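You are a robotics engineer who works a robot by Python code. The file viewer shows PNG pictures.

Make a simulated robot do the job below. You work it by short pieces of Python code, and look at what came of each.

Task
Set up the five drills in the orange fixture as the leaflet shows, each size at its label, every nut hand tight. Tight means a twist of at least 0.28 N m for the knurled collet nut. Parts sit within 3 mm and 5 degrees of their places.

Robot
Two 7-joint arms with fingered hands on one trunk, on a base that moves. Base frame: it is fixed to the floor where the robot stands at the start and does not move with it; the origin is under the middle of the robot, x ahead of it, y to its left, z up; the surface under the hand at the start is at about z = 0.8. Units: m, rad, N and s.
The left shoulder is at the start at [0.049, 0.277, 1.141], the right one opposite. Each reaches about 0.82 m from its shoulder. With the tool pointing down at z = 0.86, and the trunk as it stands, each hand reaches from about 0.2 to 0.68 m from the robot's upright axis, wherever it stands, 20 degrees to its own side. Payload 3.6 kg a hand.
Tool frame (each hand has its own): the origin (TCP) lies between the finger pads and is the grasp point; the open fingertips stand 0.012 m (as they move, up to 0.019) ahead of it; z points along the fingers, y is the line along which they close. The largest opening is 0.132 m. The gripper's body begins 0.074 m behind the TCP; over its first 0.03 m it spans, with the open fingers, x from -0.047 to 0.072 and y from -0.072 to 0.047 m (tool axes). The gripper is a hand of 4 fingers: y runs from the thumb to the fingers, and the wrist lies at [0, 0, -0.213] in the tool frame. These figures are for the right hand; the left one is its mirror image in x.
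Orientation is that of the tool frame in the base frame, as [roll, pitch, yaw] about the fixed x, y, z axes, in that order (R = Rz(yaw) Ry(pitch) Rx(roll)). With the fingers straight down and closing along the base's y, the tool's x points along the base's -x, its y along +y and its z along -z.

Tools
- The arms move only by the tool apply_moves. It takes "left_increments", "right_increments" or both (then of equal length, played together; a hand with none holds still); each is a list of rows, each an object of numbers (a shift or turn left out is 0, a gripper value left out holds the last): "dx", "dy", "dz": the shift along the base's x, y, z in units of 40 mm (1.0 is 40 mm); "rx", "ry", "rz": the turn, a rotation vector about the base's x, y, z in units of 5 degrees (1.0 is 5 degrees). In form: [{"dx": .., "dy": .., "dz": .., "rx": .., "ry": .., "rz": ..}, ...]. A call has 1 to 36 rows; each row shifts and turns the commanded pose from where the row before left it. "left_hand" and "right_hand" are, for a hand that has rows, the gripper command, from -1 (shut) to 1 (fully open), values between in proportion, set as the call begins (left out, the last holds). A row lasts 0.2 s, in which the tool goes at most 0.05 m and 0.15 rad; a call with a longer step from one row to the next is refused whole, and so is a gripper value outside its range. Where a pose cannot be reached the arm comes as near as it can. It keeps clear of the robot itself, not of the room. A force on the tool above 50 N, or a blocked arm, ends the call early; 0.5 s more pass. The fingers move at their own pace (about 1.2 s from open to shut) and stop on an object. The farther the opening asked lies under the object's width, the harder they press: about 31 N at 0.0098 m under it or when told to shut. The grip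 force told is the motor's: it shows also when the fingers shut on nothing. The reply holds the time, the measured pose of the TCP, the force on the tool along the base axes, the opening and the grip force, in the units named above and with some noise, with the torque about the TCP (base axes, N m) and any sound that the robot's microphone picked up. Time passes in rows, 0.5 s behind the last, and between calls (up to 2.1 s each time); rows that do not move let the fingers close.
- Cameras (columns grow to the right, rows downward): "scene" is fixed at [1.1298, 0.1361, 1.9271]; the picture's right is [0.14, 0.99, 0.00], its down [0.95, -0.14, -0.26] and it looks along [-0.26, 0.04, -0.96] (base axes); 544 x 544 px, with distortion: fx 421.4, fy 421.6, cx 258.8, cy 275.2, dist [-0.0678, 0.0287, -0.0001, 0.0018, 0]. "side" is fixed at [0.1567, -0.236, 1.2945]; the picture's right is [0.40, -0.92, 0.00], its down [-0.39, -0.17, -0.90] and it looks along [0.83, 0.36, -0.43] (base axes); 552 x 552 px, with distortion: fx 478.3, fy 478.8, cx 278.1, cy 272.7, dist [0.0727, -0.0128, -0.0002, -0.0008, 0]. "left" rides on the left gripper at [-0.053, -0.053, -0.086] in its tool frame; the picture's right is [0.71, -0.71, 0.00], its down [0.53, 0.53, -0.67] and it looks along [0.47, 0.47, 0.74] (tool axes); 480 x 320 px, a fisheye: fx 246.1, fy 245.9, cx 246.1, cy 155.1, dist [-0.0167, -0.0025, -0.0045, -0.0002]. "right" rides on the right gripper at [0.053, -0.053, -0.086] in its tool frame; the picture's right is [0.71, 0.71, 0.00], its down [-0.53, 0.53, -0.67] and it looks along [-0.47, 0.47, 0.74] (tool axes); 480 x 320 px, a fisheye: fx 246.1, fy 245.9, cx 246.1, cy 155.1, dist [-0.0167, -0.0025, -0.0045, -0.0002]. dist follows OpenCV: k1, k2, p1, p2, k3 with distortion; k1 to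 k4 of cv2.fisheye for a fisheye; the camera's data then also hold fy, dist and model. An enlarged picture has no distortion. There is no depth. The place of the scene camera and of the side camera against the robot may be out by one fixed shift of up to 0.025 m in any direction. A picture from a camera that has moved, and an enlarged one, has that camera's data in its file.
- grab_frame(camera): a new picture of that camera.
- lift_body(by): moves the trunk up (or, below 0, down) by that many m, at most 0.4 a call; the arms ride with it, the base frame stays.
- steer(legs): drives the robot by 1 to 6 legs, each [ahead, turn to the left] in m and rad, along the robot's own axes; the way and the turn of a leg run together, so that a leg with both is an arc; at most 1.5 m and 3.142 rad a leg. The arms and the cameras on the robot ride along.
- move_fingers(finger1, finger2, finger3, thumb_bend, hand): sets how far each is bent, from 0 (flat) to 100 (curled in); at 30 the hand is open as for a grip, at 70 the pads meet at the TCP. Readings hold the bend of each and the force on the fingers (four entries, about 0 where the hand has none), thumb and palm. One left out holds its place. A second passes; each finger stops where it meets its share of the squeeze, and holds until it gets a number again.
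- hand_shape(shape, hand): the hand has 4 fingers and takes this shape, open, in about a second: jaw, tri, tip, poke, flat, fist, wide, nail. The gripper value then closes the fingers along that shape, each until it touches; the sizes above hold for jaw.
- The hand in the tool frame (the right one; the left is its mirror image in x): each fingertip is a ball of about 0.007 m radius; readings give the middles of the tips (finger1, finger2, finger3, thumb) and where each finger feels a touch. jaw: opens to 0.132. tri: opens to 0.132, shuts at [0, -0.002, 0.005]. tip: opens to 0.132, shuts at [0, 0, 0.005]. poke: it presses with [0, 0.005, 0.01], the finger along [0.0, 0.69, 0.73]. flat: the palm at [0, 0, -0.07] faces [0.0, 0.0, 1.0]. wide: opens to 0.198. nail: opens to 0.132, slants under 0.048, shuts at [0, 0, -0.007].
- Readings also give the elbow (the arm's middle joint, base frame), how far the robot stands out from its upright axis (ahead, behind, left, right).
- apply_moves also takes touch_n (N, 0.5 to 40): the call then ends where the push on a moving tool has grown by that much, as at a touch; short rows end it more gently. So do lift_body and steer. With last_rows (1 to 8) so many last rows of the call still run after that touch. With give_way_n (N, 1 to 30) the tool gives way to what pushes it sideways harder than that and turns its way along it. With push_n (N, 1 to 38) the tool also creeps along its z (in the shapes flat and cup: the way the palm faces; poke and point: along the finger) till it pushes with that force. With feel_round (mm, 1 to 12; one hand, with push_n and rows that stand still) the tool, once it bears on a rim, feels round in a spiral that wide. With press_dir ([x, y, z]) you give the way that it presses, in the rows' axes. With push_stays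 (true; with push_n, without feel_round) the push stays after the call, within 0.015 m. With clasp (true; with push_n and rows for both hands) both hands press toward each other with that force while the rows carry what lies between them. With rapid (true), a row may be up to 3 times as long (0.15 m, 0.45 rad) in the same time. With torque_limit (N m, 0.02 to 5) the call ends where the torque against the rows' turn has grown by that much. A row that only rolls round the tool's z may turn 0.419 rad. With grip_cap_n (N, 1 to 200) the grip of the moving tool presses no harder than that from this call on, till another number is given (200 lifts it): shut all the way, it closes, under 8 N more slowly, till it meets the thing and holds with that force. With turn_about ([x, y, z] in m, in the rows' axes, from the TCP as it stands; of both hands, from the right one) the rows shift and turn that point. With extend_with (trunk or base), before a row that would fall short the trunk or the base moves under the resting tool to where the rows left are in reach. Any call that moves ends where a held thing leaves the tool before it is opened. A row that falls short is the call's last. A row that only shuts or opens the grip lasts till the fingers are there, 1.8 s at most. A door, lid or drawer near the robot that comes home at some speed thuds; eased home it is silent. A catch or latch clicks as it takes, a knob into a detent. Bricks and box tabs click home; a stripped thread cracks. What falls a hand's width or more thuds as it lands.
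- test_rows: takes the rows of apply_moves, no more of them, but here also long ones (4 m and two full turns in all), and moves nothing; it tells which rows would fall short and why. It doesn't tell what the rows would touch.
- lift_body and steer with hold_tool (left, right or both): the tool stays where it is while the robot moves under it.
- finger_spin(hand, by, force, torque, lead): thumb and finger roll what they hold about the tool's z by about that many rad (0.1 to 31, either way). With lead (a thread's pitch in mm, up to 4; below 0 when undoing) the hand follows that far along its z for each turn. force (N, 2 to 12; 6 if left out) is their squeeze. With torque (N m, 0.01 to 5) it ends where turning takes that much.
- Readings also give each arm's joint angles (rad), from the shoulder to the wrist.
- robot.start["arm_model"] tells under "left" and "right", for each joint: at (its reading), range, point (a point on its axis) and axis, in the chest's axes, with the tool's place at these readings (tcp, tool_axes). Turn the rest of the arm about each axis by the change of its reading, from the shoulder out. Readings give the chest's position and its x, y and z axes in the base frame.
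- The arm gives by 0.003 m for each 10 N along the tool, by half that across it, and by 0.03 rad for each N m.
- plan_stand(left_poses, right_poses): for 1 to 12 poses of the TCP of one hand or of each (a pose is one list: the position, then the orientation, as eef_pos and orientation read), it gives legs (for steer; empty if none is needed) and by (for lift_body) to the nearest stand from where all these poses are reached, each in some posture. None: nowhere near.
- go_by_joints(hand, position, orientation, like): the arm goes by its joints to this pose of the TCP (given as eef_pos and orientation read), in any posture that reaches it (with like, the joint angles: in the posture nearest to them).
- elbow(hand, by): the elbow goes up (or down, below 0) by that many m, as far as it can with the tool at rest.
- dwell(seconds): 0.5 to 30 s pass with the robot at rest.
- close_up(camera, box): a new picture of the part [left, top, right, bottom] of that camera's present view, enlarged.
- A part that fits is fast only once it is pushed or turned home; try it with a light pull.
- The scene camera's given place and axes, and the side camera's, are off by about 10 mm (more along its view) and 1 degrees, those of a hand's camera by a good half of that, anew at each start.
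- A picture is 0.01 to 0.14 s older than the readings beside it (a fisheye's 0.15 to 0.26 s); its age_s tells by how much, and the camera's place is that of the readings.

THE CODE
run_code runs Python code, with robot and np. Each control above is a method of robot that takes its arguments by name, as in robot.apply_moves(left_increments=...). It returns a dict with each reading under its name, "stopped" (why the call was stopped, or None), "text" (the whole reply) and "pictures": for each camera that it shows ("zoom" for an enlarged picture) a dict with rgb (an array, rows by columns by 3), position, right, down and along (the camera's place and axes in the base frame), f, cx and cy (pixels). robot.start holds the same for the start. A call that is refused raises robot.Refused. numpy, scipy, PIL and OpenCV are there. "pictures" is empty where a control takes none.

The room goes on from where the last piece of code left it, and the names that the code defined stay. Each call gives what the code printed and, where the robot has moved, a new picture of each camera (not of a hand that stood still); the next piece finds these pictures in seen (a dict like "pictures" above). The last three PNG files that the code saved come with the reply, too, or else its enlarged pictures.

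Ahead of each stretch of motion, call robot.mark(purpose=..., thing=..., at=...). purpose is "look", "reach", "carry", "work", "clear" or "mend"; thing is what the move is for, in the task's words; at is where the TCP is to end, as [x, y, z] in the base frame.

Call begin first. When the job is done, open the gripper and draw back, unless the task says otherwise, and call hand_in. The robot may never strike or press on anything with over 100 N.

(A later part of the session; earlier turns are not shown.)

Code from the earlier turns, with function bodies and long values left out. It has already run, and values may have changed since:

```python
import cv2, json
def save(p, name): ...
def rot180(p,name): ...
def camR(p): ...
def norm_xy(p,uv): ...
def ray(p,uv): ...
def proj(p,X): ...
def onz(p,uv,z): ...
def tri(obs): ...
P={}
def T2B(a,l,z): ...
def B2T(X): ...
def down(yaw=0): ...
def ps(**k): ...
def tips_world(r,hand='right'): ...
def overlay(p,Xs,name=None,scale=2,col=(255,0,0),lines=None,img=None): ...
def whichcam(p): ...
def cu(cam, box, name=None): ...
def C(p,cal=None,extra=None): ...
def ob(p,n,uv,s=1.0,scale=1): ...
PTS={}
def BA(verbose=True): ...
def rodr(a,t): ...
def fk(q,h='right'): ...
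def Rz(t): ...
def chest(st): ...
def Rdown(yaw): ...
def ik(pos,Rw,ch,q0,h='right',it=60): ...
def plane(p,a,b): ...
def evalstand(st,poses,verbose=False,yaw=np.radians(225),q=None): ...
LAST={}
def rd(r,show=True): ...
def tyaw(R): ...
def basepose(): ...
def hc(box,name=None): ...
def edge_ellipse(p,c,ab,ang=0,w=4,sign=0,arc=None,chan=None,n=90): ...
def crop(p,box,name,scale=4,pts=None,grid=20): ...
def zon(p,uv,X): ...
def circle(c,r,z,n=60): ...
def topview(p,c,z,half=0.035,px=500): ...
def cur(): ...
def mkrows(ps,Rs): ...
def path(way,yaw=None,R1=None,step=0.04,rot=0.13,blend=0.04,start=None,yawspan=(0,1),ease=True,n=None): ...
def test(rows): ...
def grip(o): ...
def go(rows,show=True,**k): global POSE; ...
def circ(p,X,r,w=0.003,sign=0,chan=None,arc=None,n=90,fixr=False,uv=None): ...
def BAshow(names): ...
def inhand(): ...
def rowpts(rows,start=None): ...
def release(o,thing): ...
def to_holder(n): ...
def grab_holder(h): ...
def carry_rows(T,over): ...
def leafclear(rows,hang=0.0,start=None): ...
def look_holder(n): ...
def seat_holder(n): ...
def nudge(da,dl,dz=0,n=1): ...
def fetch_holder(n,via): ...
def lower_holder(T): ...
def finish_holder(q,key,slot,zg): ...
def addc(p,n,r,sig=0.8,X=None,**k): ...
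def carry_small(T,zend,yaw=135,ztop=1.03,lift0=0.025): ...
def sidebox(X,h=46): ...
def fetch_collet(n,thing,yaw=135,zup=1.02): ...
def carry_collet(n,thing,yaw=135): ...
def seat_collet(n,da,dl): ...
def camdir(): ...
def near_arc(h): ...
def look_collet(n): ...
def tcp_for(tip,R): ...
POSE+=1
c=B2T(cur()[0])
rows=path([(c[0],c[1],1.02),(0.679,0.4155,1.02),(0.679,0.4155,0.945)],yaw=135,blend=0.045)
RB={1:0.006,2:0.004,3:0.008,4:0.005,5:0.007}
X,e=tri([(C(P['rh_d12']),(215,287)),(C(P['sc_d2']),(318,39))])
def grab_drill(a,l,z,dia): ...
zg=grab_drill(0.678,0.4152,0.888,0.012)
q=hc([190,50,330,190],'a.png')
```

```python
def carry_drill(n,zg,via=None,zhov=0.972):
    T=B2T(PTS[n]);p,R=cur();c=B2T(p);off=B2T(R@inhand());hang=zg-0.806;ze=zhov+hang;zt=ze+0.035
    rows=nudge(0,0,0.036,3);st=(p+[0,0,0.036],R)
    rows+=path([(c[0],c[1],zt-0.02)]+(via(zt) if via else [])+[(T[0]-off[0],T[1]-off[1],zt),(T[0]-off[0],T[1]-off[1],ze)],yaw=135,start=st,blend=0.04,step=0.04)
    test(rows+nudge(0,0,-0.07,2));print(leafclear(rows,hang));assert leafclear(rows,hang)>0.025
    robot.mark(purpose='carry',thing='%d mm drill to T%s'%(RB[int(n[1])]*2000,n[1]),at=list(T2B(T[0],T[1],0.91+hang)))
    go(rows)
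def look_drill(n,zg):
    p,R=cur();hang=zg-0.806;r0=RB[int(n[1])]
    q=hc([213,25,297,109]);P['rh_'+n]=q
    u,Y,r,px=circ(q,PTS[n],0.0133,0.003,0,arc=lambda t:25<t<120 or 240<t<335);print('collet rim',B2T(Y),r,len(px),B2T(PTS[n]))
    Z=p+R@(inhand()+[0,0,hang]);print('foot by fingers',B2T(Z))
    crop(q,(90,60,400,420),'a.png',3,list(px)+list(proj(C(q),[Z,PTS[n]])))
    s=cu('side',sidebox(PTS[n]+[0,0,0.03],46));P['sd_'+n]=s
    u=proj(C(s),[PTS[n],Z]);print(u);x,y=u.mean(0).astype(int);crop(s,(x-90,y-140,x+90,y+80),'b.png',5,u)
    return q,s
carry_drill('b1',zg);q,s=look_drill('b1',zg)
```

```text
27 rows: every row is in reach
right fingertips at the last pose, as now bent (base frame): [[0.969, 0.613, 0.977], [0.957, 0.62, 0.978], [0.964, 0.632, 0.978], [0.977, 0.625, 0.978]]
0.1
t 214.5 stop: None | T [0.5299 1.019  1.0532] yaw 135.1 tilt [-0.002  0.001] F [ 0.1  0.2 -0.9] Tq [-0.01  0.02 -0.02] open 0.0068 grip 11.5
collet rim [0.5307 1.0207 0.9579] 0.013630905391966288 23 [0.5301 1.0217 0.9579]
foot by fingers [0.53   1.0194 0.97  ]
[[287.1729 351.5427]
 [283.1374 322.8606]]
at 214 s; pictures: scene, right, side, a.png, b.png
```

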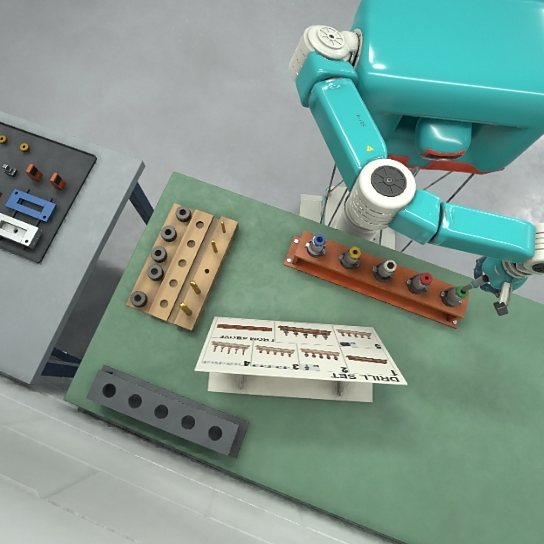

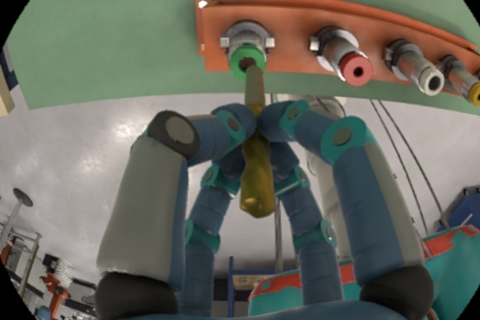

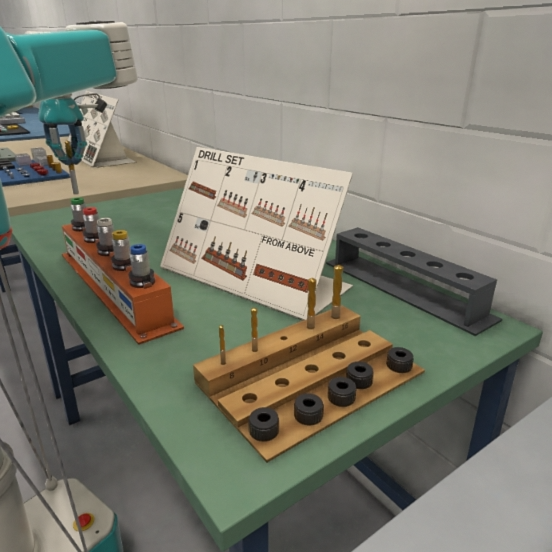

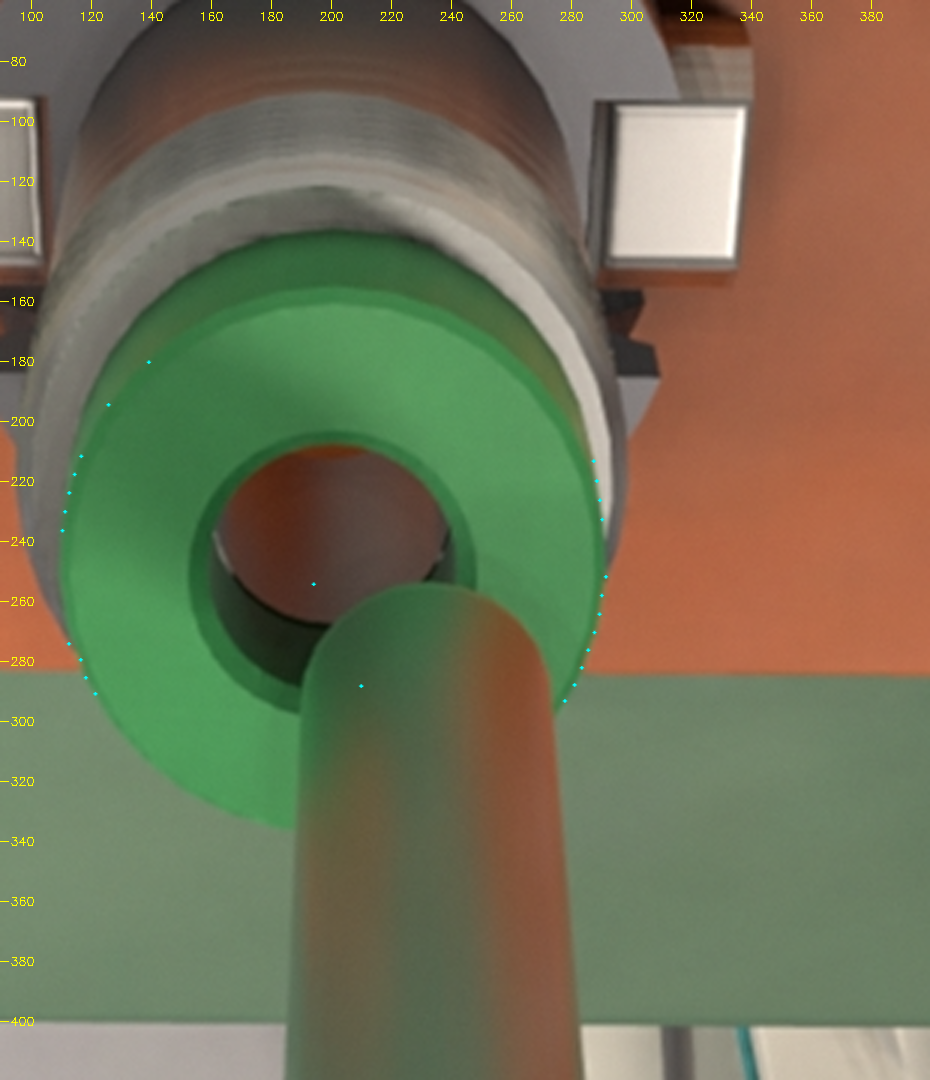

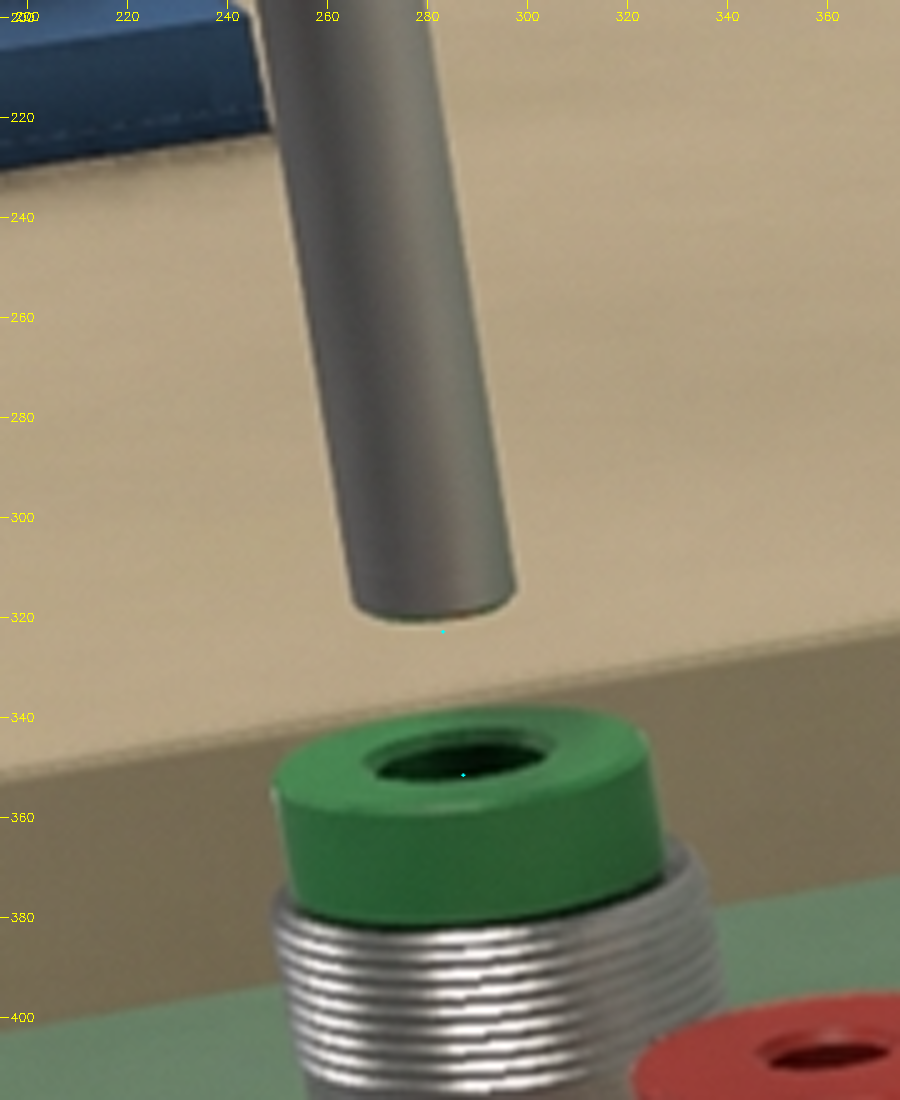

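```python
def rel(q,s,bore_q,bore_s,foot_q,foot_s):
    B,e1=tri([(C(q),bore_q),(C(s),bore_s)]);F,e2=tri([(C(q),foot_q),(C(s),foot_s)])
    p,R=cur();g=p+R@(inhand()+[0,0,0.005])
    print('bore',B2T(B),e1,'foot',B2T(F),e2,'shift',B2T(B-F),'lean deg',np.degrees(B2T(F-g)[:2]/(g-F)[2]).round(1),'hang',p[2]-F[2])
    return B2T(B-F),F
sh,F=rel(q,s,(200.5,251),(286.5,347.5),(231,291.5),(281.5,315))
sq=cu('scene',[420,245,511,336],'a.png');overlay(C(sq),[F,PTS['b1']],'a.png');
```

```text
bore [0.5305 1.0209 0.9595] [0.0006, 0.0006] foot [0.5301 1.0167 0.9735] [0.0009, 0.0009] shift [ 0.0004  0.0042 -0.014 ] lean deg [-0. -2.] hang 0.07971689813602023
at 214 s; pictures: a.png
```

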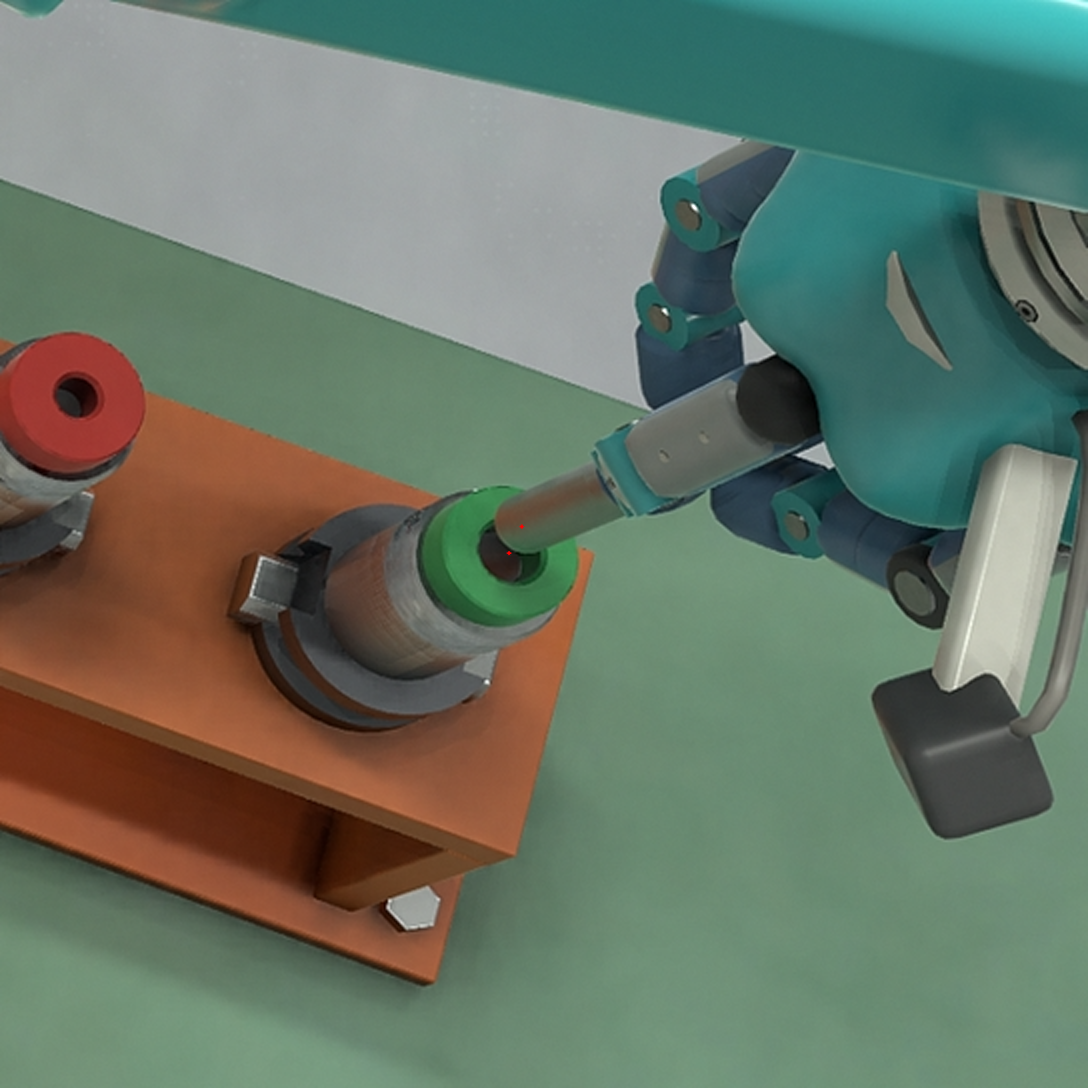

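```python
qt=hc([215,150,305,240],'a.png');p,R=cur()
print(proj(C(qt),[p+[0,0,0.031]]))
crop(qt,(100,150,380,420),'a.png',3,proj(C(qt),[p+[0,0,0.031],F+[0,0,p[2]+0.031-F[2]]]))
```

```text
[[199.8374 285.6634]]
at 214 s; pictures: a.png
```

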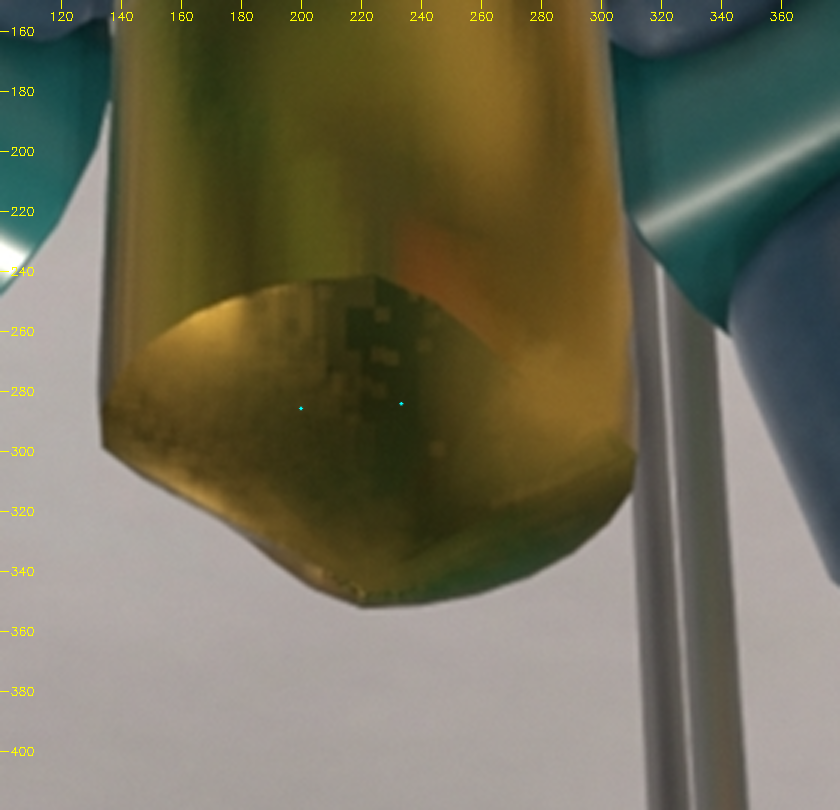

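```python
def look2(n,F0,d):
    q=hc([213,25,297,109]);s=cu('side',sidebox(PTS[n]+[0,0,0.03],46))
    Z=F0+d
    u=proj(C(q),[PTS[n]])[0].astype(int);A=cv2.resize(q['rgb'][u[1]-110:u[1]+110,u[0]-110:u[0]+110],None,fx=4,fy=4,interpolation=cv2.INTER_CUBIC)
    crop(q,(u[0]-110,u[1]-110,u[0]+110,u[1]+110),'a.png',4)
    x,y=proj(C(s),[PTS[n]])[0].astype(int);crop(s,(x-60,y-70,x+60,y+40),'b.png',7,grid=10)
    return q,s
d=T2B(0.0004,0.0042,-0.0105)
go(nudge(0.0004,0.0042,-0.003)+nudge(0,0,-0.0075,2));q,s=look2('b1',F,d)
```

```text
t 215.7 stop: None | T [0.5325 1.0232 1.0427] yaw 135.0 tilt [-0.     0.003] F [ 0.3 -0.2 -0.9] Tq [-0.02 -0.01  0.02] open 0.0067 grip 11.9
at 216 s; pictures: scene, right, side, a.png, b.png
```

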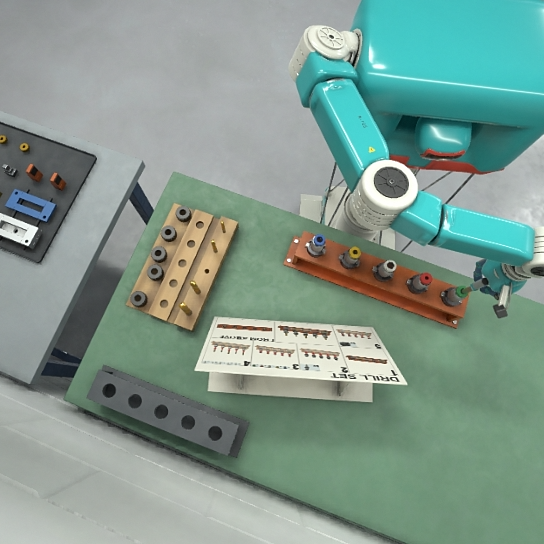

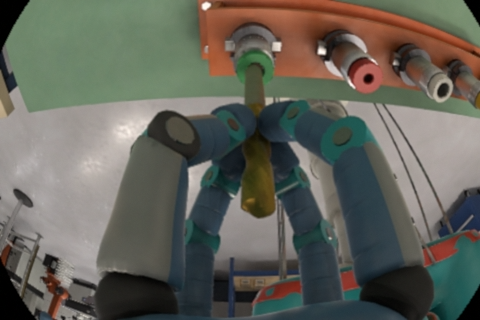

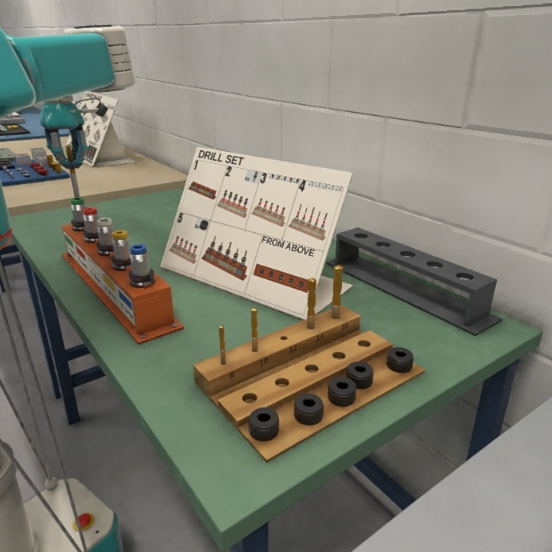

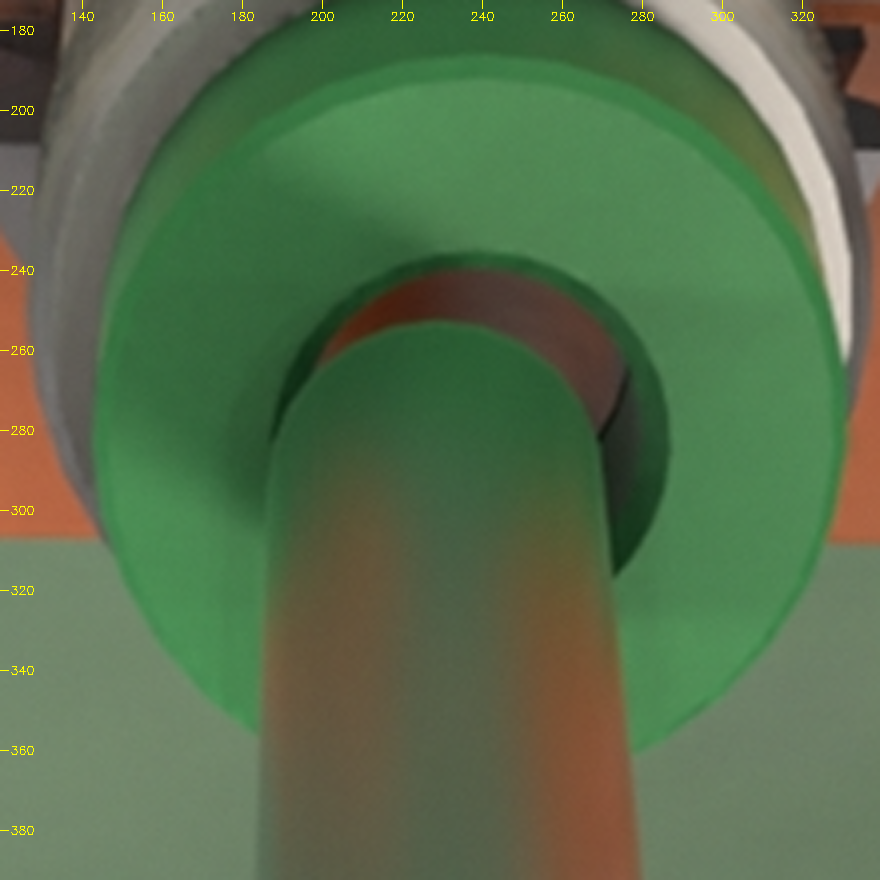

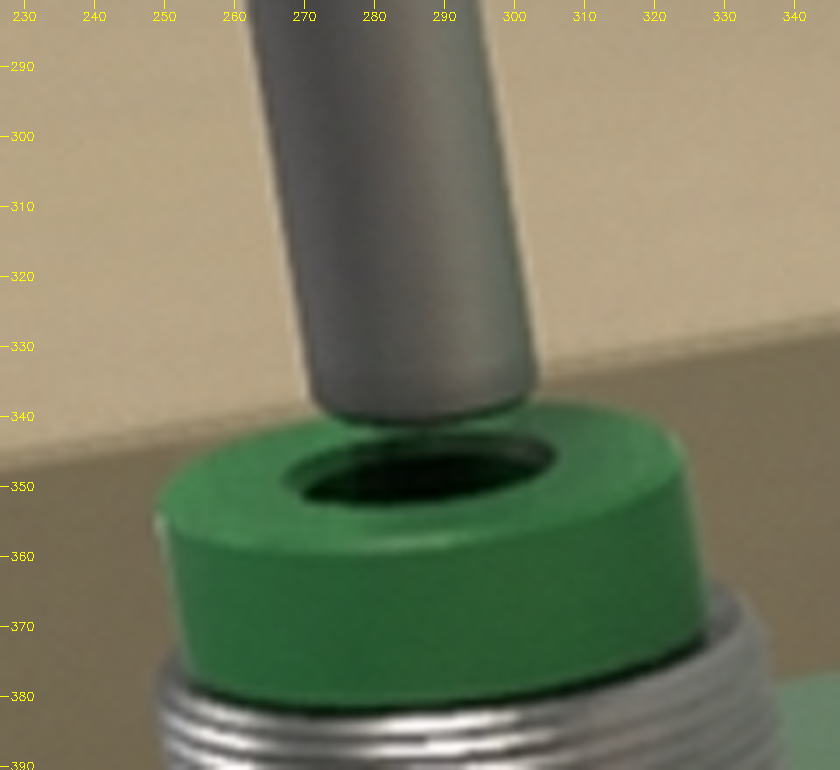

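```python
sh,F=rel(q,s,(236.5,284),(286.5,347.5),(228.5,291),(287,336))
go(nudge(sh[0]*0.9,sh[1]*0.9,-0.001)+nudge(0,0,-0.008,3)+nudge(0,0,-0.055,11),touch_n=3.5)
q=hc([205,50,305,150],'a.png');s=cu('side',sidebox(PTS['b1']+[0,0,0.03],46),'b.png');print(LAST['right_finger forces'])
```

```text
bore [0.5303 1.0211 0.9596] [0.0004, 0.0004] foot [0.5313 1.0222 0.9638] [0.0002, 0.0002] shift [-0.001  -0.0012 -0.0042] lean deg [-1.1 -1. ] hang 0.07892308890271205
t 219.2 stop: stopped in row 15 (right hand): the force on the tool changed by as much as was asked; the commanded pose now lies on the row's line, as far along as the tool got | T [0.5294 1.0247 0.9871] yaw 134.6 tilt [-0.002  0.001] F [ 0.6 -0.1  0.3] Tq [0.01 0.   0.04] open 0.007 grip 12.0
[13.3, 7.5, 10.4, 0.1, 12.7, 0.0]
at 219 s; pictures: scene, right, side, a.png, b.png
```

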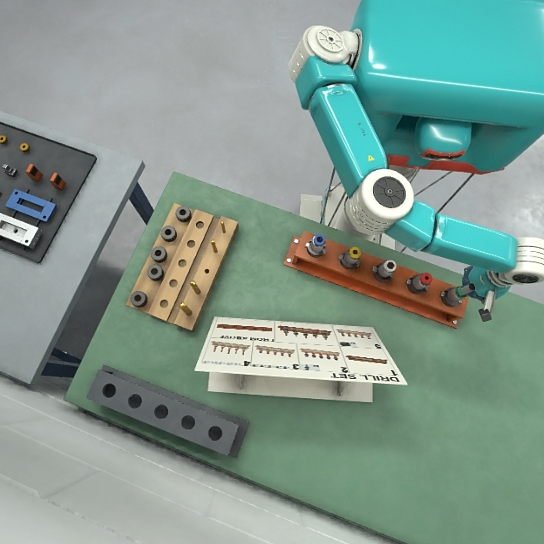

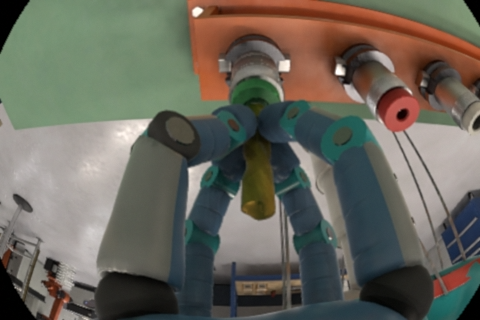

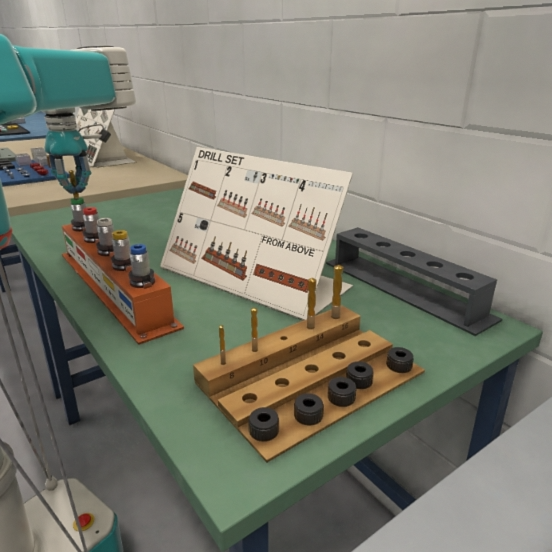

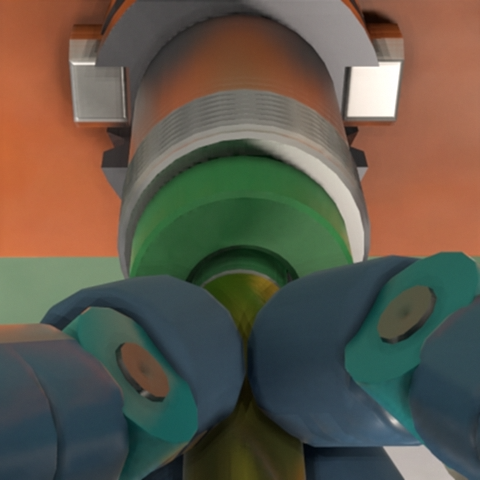

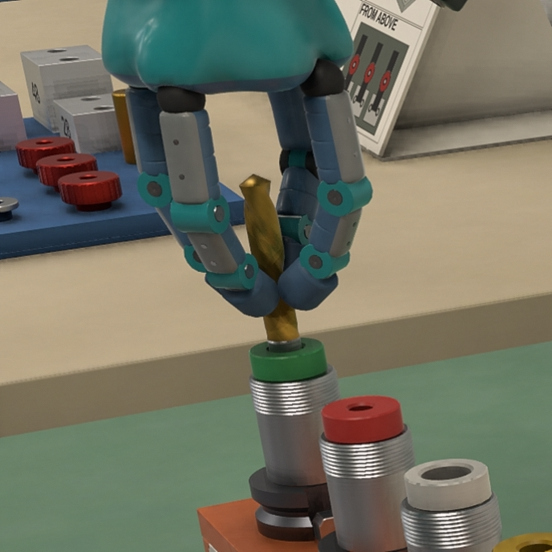

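```python
def fetch_drill(a,l,ztip,z,dia,zup):
    c=B2T(cur()[0])
    rows=path([(c[0],c[1],zup),(a,l,min(zup,1.03)),(a,l,ztip+0.02)],yaw=135,blend=0.03);test(rows+nudge(0,0,z-ztip-0.02,2));assert leafclear(rows,0.012)>0.025
    robot.mark(purpose='reach',thing='%d mm drill'%round(dia*1000),at=list(T2B(a,l,z)))
    go(rows)
    go(path([(a,l,z+0.02),(a,l,z)],yaw=135,n=3,blend=0.008))
    c=B2T(cur()[0]);assert np.linalg.norm(c[:2]-[a,l])<0.005,c
    go([{}],right_hand=-1,grip_cap_n=12)
    if max(LAST['right_finger forces'])<5: go([{}])
    print(LAST['right_finger forces'],inhand(),LAST['right_fingertips'])
    assert dia-0.007<LAST['right_opening']<dia+0.002
    return B2T(cur()[0])[2]
DT={}
for n,a,b,p_ in [('d8',(60,264),None,None),('d10',(179.5,200),None,None),('d14',(394,93),(257,166),'sc_d2'),('d16',(490.5,45),(194,298),'sc_d2')]:
    if b: X,e=tri([(C(P['sd_d']),a),(C(P[p_]),b)]);print(n,B2T(X),e)
print([B2T(PTS[n]) for n in ['d8','d10']])
release(0.036,'12 mm drill')
zg=fetch_drill(0.5587,0.4156,0.904,0.885,0.008,1.075)
carry_drill('b2',zg,zhov=0.966);q,s=look2('b2',F,0)
```

```text
d14 [0.7384 0.4157 0.9307] [0.0002, 0.0002]
d16 [0.7985 0.4162 0.9386] [0.0001, 0.0001]
[array([0.5587, 0.4156, 0.9057]), array([0.6175, 0.4144, 0.9169])]
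t 220.5 stop: None | T [0.5288 1.0237 0.9868] yaw 134.6 tilt [-0.002  0.001] F [-0.4 -0.2  0.2] Tq [ 0.01 -0.05  0.01] open 0.0371 grip 0.1
24 rows: every row is in reach
right fingertips at the last pose, as now bent (base frame): [[0.698, 0.059, 0.881], [0.669, 0.076, 0.881], [0.685, 0.106, 0.881], [0.716, 0.089, 0.881]]
t 225.2 stop: None | T [0.5606 0.4161 0.926 ] yaw 135.0 tilt [ 0.    -0.001] F [-0.5 -0.1 -0.1] Tq [-0.02 -0.    0.01] open 0.0371 grip 0.1
t 226.3 stop: None | T [0.5581 0.4148 0.8851] yaw 135.0 tilt [ 0.    -0.001] F [0.5 0.1 0.5] Tq [ 0.   -0.01 -0.02] open 0.0371 grip 0.1
t 228.4 stop: None | T [0.5583 0.4149 0.8847] yaw 134.9 tilt [ 0.002 -0.003] F [-0.5  0.2 -0.8] Tq [0.01 0.02 0.01] open 0.0044 grip 12.6
[11.5, 10.5, 11.4, 0.0, 11.2, 0.1] [-0.0001 -0.0014  0.    ] [[0.008, -0.0004, 0.0046], [0.0001, 0.0067, 0.0052], [-0.0083, -0.0002, 0.0047], [0.0002, -0.0095, 0.0042]]
24 rows: every row is in reach
right fingertips at the last pose, as now bent (base frame): [[0.923, 0.537, 0.969], [0.914, 0.543, 0.969], [0.919, 0.552, 0.969], [0.93, 0.547, 0.969]]
0.17
t 233.3 stop: None | T [0.5283 0.9308 1.0438] yaw 135.1 tilt [-0.002  0.004] F [0.2 0.  0.1] Tq [ 0.01 -0.02  0.01] open 0.005 grip 12.4
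at 233 s; pictures: scene, right, side, a.png, b.png
```

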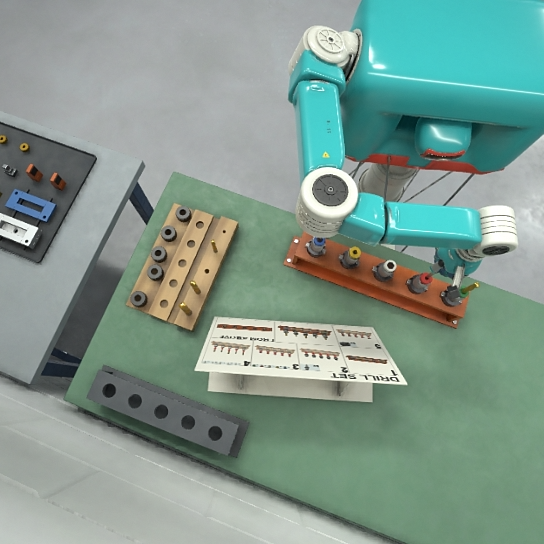

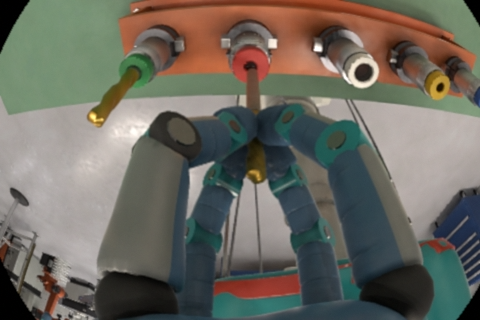

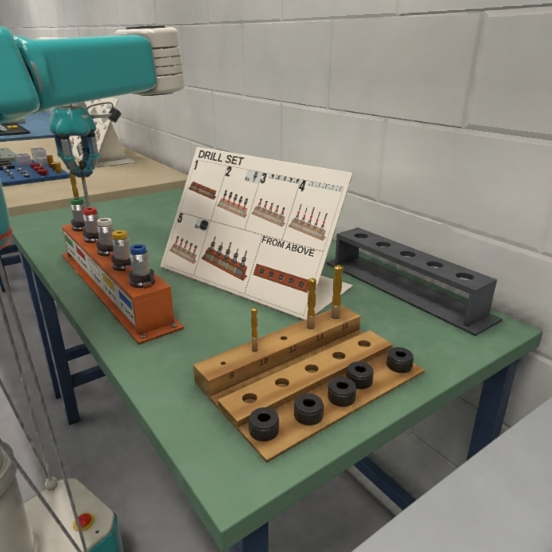

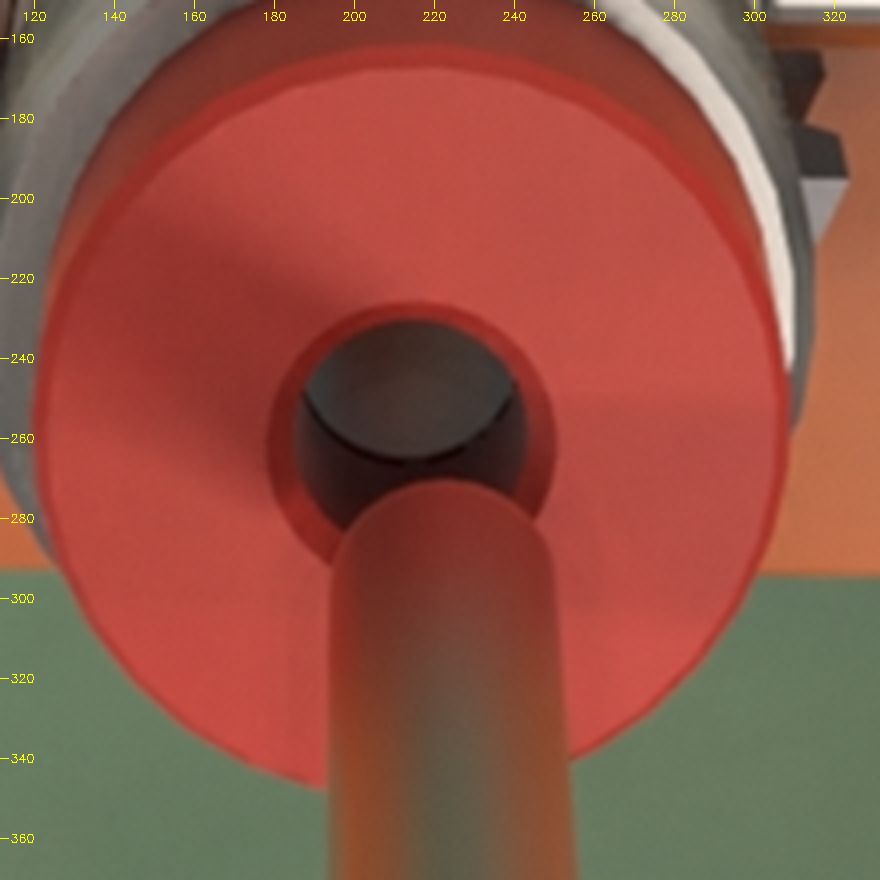

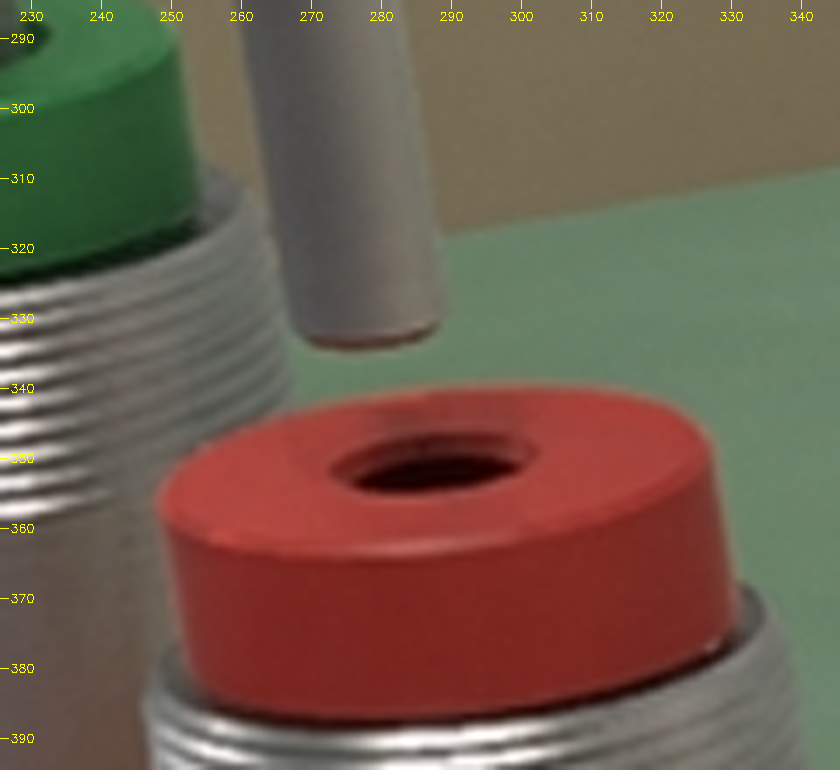

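```python
sh,F=rel(q,s,(214.5,261),(287.5,350.7),(222,296),(277.5,330))
go(nudge(sh[0],sh[1],-0.001)+nudge(0,0,sh[2]+0.004,2));q,s=look2('b2',F,0)
```

```text
bore [0.531  0.9325 0.9589] [0.0001, 0.0001] foot [0.529  0.9316 0.9672] [0.0004, 0.0004] shift [ 0.002   0.0009 -0.0084] lean deg [-0.3  0.2] hang 0.07657907857358737
t 234.4 stop: None | T [0.5297 0.9309 1.0381] yaw 135.1 tilt [-0.002  0.004] F [-0.  -0.1  0.3] Tq [ 0.02 -0.02  0.02] open 0.005 grip 12.2
at 234 s; pictures: scene, right, side, a.png, b.png
```

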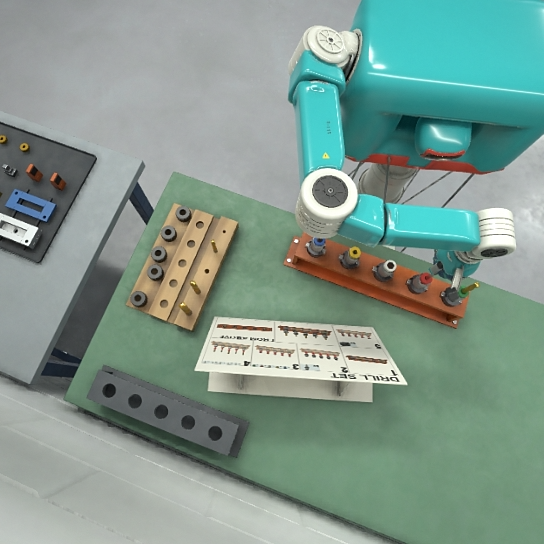

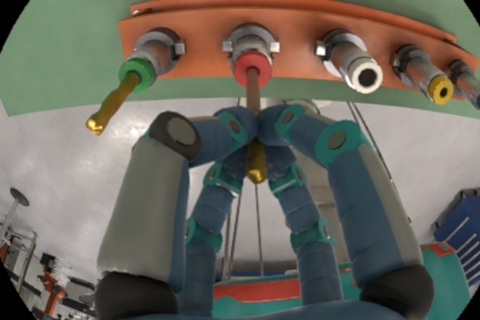

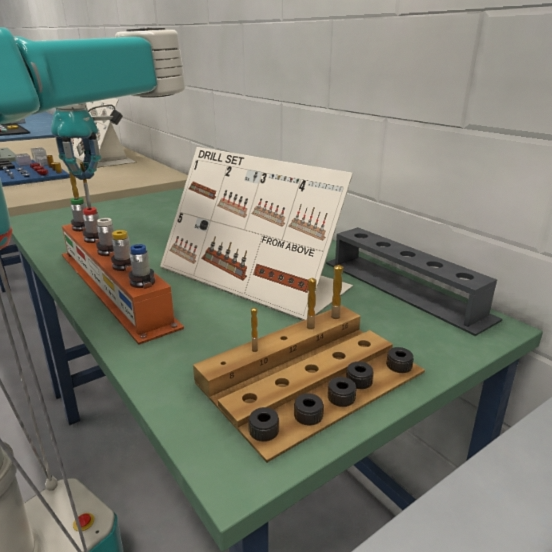

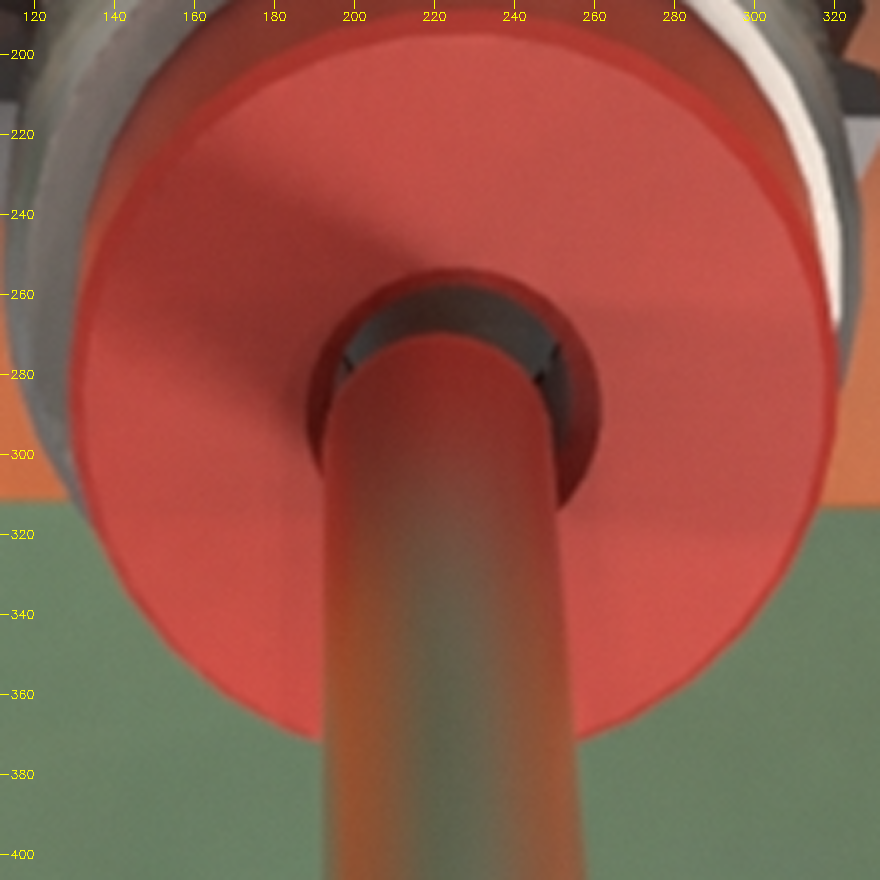

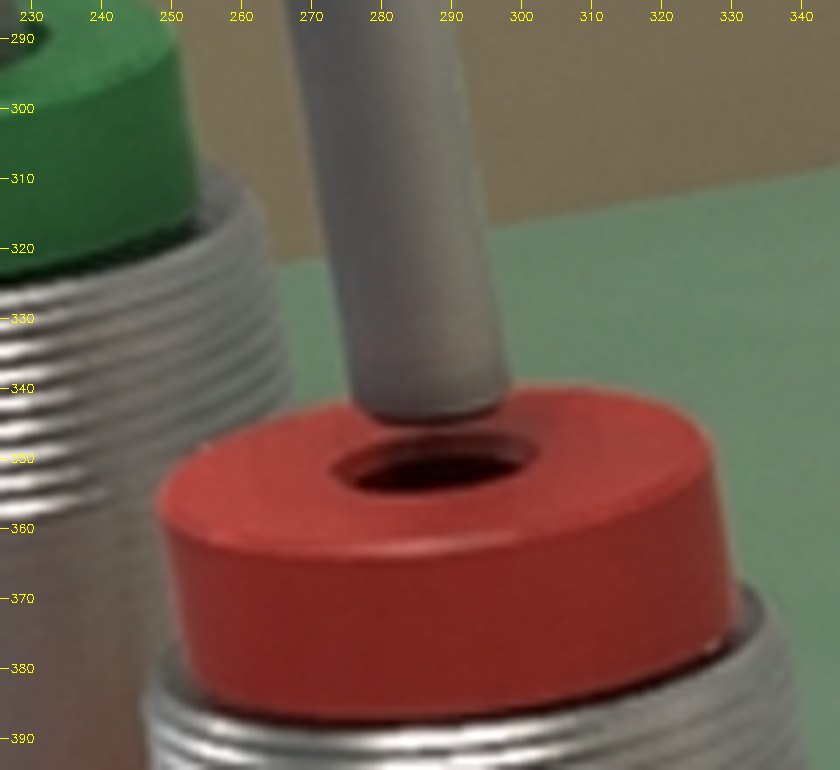

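```python
def insert_drill(n,sh,F):
    depth=F[2]-0.9045
    go(nudge(sh[0]*0.9,sh[1]*0.9,-0.001)+nudge(0,0,-0.008,3)+nudge(0,0,-(depth-0.009),10),touch_n=3.5)
    q=hc([205,50,305,150],'a.png');s=cu('side',sidebox(PTS[n]+[0,0,0.03],46),'b.png');print(LAST['right_finger forces'])
z0=cur()[0][2]
sh,F=rel(q,s,(225,289),(287.5,350.7),(221,295.5),(287,341))
insert_drill('b2',sh,F);print('foot z',F[2]-(z0-cur()[0][2]))
```

```text
bore [0.5315 0.9313 0.9589] [0.0007, 0.0007] foot [0.532  0.9319 0.9623] [0.0007, 0.0007] shift [-0.0005 -0.0006 -0.0034] lean deg [1.1 0.5] hang 0.07579607201424488
t 238.0 stop: stopped in row 14 (right hand): the force on the tool changed by as much as was asked; the commanded pose now lies on the row's line, as far along as the tool got | T [0.5292 0.9302 0.9825] yaw 135.1 tilt [-0.     0.005] F [0.6 0.8 2.4] Tq [-0.04  0.   -0.01] open 0.0049 grip 12.4
[12.3, 8.1, 11.3, 0.0, 12.2, 0.0]
foot z 0.9067039279857552
at 238 s; pictures: scene, right, side, a.png, b.png
```

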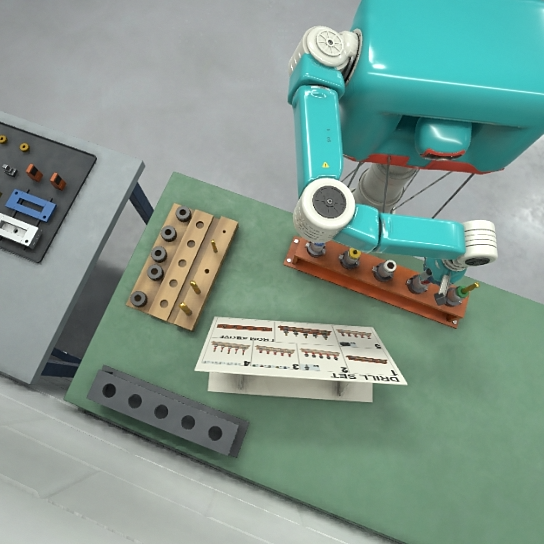

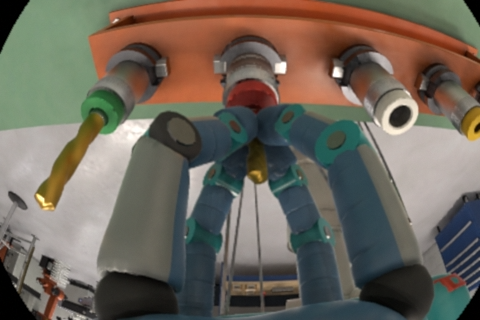

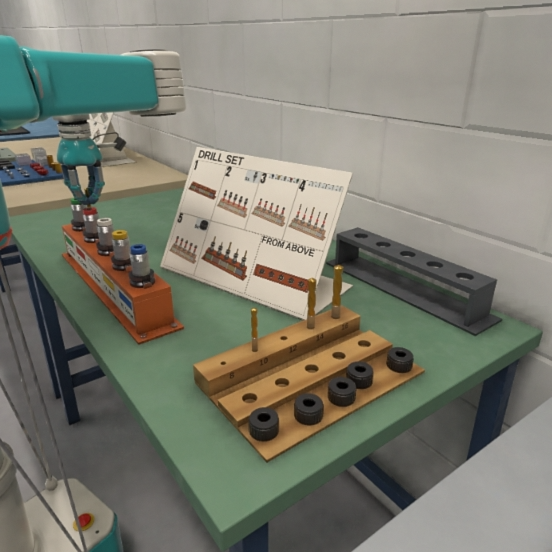

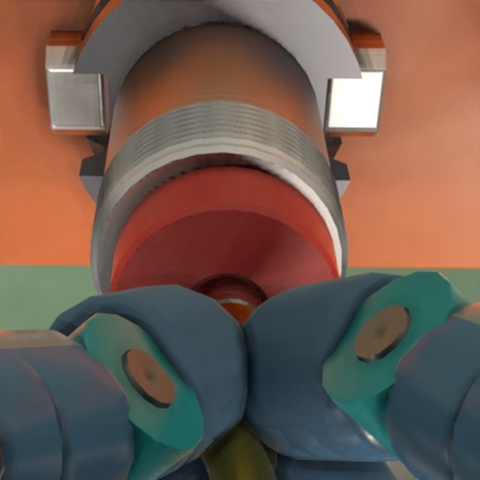

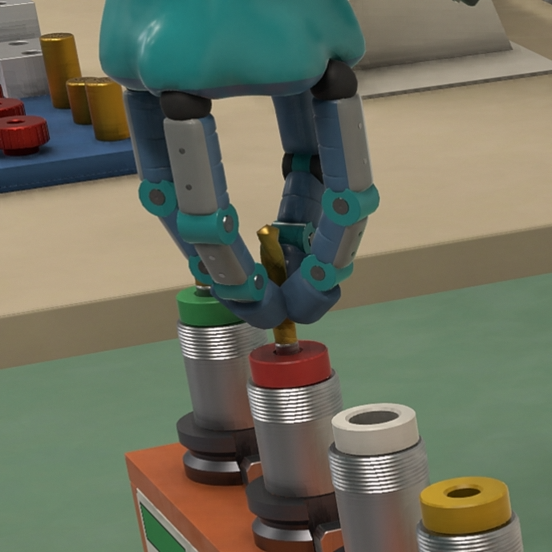

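```python
release(0.036,'8 mm drill')
zg=fetch_drill(0.7987,0.4162,0.943,0.890,0.016,1.055)
carry_drill('b3',zg,zhov=0.965);q,s=look2('b3',F,0)
```

```text
t 239.3 stop: None | T [0.5293 0.9312 0.9829] yaw 135.1 tilt [-0.002  0.004] F [ 0.  -0.4  0. ] Tq [-0.02 -0.01 -0.04] open 0.0356 grip 0.1
22 rows: every row is in reach
right fingertips at the last pose, as now bent (base frame): [[0.907, -0.06, 0.885], [0.878, -0.043, 0.885], [0.895, -0.014, 0.885], [0.925, -0.031, 0.885]]
t 243.7 stop: None | T [0.8004 0.4156 0.9617] yaw 135.1 tilt [-0.002  0.004] F [1.  1.4 0.5] Tq [ 0.04 -0.05  0.  ] open 0.0359 grip 0.0
t 244.7 stop: None | T [0.8004 0.4147 0.8901] yaw 135.0 tilt [-0.002 -0.005] F [-0.5 -1.   0.5] Tq [0.01 0.   0.01] open 0.0359 grip 0.0
t 246.3 stop: None | T [0.8002 0.4148 0.8902] yaw 135.0 tilt [ 0.001 -0.005] F [-0.5 -0.1 -0.1] Tq [0.03 0.01 0.01] open 0.0115 grip 12.1
[10.8, 11.4, 11.4, 0.0, 9.5, 0.1] [-0.0007  0.0003  0.    ] [[0.011, 0.0, 0.0048], [-0.0003, 0.0125, 0.0056], [-0.0123, 0.0002, 0.0052], [-0.0002, -0.0119, 0.0056]]
24 rows: every row is in reach
right fingertips at the last pose, as now bent (base frame): [[0.884, 0.457, 0.976], [0.869, 0.465, 0.976], [0.878, 0.479, 0.976], [0.893, 0.471, 0.976]]
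0.03
t 251.2 stop: None | T [0.5329 0.8416 1.0523] yaw 134.6 tilt [-0.003  0.002] F [ 0.8  0.8 -1. ] Tq [0.   0.01 0.  ] open 0.0115 grip 11.9
at 251 s; pictures: scene, right, side, a.png, b.png
```

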